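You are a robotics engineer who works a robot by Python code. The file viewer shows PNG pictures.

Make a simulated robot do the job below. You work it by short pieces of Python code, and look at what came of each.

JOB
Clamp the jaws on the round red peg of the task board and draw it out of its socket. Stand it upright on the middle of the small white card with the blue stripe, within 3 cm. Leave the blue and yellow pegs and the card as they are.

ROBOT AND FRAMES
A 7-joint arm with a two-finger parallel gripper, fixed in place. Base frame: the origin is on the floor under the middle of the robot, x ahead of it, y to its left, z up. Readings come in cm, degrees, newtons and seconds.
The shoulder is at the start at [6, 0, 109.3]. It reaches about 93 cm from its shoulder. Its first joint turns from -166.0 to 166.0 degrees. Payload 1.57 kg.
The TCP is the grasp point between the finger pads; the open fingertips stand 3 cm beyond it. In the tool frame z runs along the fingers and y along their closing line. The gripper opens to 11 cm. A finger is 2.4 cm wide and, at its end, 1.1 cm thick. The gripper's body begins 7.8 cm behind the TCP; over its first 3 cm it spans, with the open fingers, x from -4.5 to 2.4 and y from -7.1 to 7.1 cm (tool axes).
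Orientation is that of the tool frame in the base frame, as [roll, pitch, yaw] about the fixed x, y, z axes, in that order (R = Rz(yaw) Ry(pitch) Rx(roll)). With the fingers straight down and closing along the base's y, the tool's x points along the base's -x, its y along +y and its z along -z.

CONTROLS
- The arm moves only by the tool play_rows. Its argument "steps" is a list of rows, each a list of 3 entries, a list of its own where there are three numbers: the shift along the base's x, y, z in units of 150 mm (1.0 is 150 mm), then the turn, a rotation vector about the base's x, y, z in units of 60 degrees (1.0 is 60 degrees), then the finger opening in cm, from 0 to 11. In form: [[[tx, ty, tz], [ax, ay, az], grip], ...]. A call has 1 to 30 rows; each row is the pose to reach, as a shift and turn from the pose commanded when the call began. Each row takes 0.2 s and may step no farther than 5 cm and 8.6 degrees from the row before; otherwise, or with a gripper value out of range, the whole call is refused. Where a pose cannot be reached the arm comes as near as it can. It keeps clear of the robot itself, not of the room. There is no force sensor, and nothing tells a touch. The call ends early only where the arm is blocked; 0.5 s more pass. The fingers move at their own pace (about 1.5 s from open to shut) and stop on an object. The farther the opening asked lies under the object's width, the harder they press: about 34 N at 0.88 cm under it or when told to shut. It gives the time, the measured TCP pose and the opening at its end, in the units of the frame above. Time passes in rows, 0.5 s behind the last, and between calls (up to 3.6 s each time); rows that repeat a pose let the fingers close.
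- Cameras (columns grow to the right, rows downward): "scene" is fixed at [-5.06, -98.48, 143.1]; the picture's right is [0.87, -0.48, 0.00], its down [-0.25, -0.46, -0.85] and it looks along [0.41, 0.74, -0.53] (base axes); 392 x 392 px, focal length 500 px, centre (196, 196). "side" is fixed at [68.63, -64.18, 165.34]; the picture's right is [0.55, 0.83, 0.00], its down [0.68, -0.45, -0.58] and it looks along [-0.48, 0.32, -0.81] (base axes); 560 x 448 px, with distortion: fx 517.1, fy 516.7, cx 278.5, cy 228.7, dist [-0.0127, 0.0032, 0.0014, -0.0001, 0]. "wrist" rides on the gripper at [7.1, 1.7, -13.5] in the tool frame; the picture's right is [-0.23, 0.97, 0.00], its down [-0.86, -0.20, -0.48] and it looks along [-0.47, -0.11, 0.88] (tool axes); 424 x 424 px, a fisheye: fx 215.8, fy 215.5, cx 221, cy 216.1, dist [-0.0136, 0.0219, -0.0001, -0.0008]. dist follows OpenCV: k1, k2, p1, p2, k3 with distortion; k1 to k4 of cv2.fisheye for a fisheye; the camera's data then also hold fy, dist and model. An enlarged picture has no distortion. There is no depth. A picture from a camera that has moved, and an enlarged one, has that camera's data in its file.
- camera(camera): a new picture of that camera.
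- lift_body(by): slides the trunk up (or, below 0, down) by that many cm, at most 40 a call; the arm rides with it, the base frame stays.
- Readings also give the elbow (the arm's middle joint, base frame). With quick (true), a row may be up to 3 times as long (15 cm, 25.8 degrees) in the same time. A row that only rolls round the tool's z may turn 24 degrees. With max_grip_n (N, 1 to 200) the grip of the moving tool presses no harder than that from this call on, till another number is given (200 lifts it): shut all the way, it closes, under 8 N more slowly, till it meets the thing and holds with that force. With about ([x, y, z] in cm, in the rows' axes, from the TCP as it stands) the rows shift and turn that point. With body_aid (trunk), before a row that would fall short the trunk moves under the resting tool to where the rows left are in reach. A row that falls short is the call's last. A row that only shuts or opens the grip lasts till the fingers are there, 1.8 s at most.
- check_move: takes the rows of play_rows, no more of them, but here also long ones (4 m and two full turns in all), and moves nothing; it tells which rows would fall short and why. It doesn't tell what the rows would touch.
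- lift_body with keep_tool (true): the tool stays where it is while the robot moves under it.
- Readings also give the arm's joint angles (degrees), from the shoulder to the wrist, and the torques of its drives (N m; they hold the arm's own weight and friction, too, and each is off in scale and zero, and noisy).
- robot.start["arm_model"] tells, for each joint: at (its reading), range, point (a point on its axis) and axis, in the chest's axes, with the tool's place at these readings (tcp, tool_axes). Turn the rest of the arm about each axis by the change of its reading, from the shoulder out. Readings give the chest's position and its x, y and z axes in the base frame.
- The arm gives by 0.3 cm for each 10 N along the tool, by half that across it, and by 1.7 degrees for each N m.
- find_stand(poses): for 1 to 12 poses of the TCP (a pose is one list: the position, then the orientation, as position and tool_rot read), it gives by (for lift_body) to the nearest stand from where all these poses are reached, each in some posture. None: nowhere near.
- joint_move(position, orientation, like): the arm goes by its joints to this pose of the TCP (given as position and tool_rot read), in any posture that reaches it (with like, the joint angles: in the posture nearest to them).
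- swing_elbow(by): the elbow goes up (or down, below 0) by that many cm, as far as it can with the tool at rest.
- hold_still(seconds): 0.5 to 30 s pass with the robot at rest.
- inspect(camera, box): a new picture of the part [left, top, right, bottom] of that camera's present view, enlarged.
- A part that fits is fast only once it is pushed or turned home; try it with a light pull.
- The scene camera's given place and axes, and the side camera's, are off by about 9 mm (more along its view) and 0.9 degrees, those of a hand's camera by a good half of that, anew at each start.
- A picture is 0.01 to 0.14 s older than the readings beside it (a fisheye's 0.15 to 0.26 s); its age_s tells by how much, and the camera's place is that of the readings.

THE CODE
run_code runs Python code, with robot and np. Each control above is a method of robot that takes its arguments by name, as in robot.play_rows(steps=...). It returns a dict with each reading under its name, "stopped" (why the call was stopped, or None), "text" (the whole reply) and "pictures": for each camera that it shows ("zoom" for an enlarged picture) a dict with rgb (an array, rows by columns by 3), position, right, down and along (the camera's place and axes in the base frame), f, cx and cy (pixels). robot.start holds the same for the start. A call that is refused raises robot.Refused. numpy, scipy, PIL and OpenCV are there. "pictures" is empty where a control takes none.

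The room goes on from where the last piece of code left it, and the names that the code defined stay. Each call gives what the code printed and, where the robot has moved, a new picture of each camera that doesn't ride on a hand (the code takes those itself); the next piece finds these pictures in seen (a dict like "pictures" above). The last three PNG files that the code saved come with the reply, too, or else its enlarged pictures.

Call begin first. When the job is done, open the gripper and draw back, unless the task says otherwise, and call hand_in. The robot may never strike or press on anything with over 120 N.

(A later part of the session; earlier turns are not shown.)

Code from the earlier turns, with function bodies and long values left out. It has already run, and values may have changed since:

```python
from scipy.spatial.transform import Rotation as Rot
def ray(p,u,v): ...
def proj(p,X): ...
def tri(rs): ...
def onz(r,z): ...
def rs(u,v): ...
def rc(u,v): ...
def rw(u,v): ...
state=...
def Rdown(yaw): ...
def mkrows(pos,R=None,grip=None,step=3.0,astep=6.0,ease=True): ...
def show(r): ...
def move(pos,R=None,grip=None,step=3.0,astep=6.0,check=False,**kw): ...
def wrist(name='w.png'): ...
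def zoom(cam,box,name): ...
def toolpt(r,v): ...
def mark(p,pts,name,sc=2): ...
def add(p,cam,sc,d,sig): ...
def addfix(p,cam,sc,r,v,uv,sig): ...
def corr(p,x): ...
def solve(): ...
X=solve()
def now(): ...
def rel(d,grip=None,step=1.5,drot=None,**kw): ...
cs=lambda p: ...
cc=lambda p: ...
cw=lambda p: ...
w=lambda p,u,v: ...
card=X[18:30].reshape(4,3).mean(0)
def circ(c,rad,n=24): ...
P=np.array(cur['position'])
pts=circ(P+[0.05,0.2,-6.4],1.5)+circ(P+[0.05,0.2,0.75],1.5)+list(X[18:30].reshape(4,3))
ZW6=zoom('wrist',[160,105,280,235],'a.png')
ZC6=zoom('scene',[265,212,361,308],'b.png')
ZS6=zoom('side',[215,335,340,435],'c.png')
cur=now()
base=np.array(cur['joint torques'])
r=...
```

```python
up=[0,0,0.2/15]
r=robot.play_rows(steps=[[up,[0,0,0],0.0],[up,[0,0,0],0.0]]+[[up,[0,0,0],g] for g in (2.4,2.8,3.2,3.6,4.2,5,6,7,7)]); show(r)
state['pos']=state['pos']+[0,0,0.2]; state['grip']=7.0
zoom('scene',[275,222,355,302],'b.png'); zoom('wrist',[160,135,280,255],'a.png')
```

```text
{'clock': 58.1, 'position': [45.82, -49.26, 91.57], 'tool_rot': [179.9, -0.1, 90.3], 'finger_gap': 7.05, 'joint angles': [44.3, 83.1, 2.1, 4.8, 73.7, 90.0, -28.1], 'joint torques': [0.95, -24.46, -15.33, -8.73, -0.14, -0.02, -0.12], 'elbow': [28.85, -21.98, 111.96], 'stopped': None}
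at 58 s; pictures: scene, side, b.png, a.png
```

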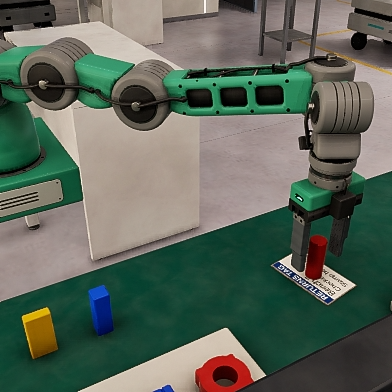

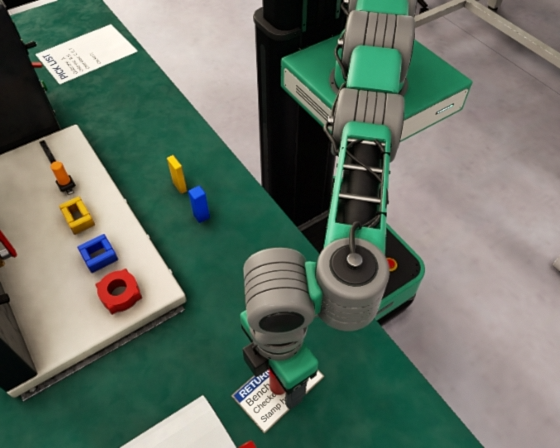

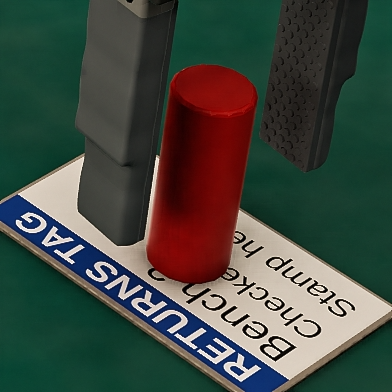

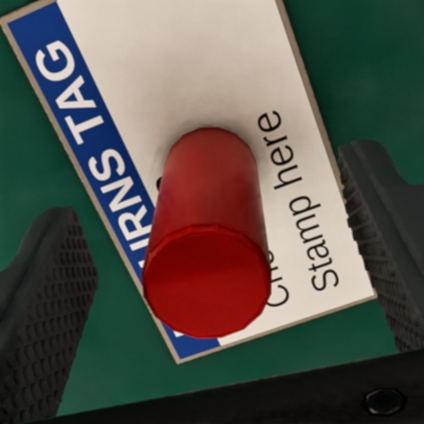

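```python
r=rel([0,0,3],step=0.6)
r=rel([0,0,12],step=1.5)
move([45,-28,118],grip=11,check=True)
r=move([45,-28,118],grip=11,step=2.5)
r=robot.hold_still(seconds=2); show(r)
ZC9=zoom('scene',[265,218,361,314],'b.png'); ZS9=zoom('side',[215,335,340,435],'c.png')
```

```text
{'clock': 60.0, 'position': [45.75, -49.23, 94.48], 'tool_rot': [179.9, -0.1, 90.3], 'finger_gap': 7.05, 'joint angles': [44.3, 77.5, 2.3, 10.2, 73.4, 90.0, -27.9], 'joint torques': [0.75, -24.75, -15.59, -8.67, -0.23, 0.07, -0.08], 'elbow': [28.5, -22.01, 114.98], 'stopped': None}
{'clock': 62.8, 'position': [45.8, -49.12, 106.56], 'tool_rot': [-180.0, 0.0, 90.3], 'finger_gap': 7.05, 'joint angles': [46.2, 59.4, -7.1, 37.8, 42.7, 89.9, 0.9], 'joint torques': [1.43, -22.71, -14.92, -9.34, -0.11, 0.06, -0.13], 'elbow': [25.57, -20.12, 126.83], 'stopped': None}
every row is in reach
{'clock': 66.0, 'position': [45.1, -28.04, 117.85], 'tool_rot': [-180.0, 0.0, 90.3], 'finger_gap': 11.02, 'joint angles': [27.1, 22.0, 1.2, 66.8, 68.1, 89.9, -5.4], 'joint torques': [0.44, -16.67, -12.73, -8.92, -0.06, 0.16, -0.1], 'elbow': [19.54, -7.23, 138.47], 'stopped': None}
{'clock': 68.0, 'position': [45.1, -28.02, 117.85], 'tool_rot': [-180.0, 0.0, 90.3], 'finger_gap': 11.02, 'joint angles': [27.1, 22.0, 1.3, 66.7, 68.2, 89.9, -5.5], 'joint torques': [0.56, -15.51, -12.49, -9.11, -0.15, 0.04, -0.09], 'elbow': [19.54, -7.23, 138.47], 'stopped': None}
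at 68 s; pictures: scene, side, b.png, c.png
```

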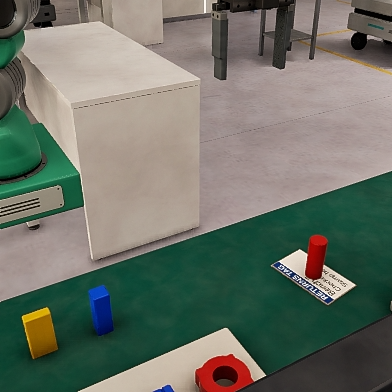

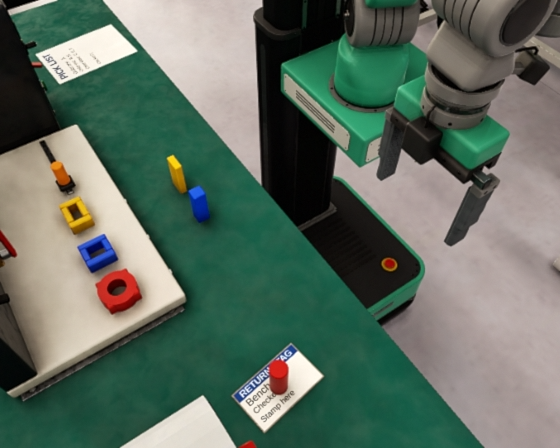

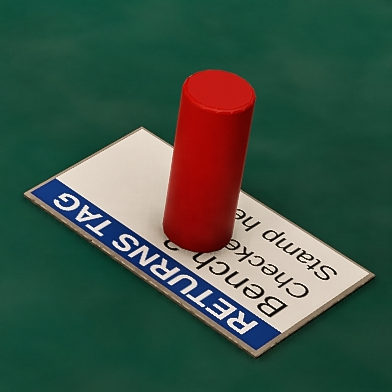

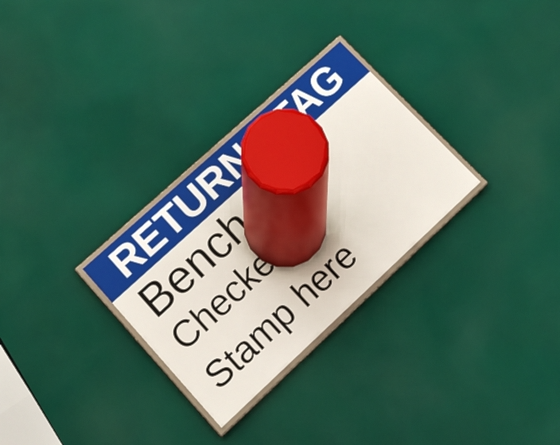

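```python
cn=[tri([ray(cs(ZS9),*a),ray(cc(ZC9),*b)])[0] for a,b in [((340,36),(24,194)),((75,268),(255,355)),((222,435),(375,276)),((487,182),(141,127))]]
print(np.array(cn), np.array(cn)-X[18:30].reshape(4,3))
m=np.mean(cn,0); top=tri([ray(cs(ZS9),285,151),ray(cc(ZC9),219,90)])[0]; ft=tri([ray(cs(ZS9),286,229),ray(cc(ZC9),198,229)])[0]
print('middle',m,'top',top,'foot',ft,'offset',np.linalg.norm((ft-m)[:2]))
```

```text
[[ 41.01 -43.44  85.04]
 [ 42.99 -55.92  85.2 ]
 [ 50.48 -54.72  85.15]
 [ 48.43 -42.23  85.11]] [[ 0.12 -0.06 -0.24]
 [ 0.    0.06 -0.08]
 [ 0.04  0.02 -0.14]
 [ 0.    0.02 -0.18]]
middle [ 45.73 -49.08  85.12] top [ 45.83 -49.06  92.6 ] foot [ 45.92 -49.09  85.28] offset 0.1926381108291218
at 68 s; pictures: none, as the robot has not moved
```

Request:
hand_in()

```text
Handed in.
```

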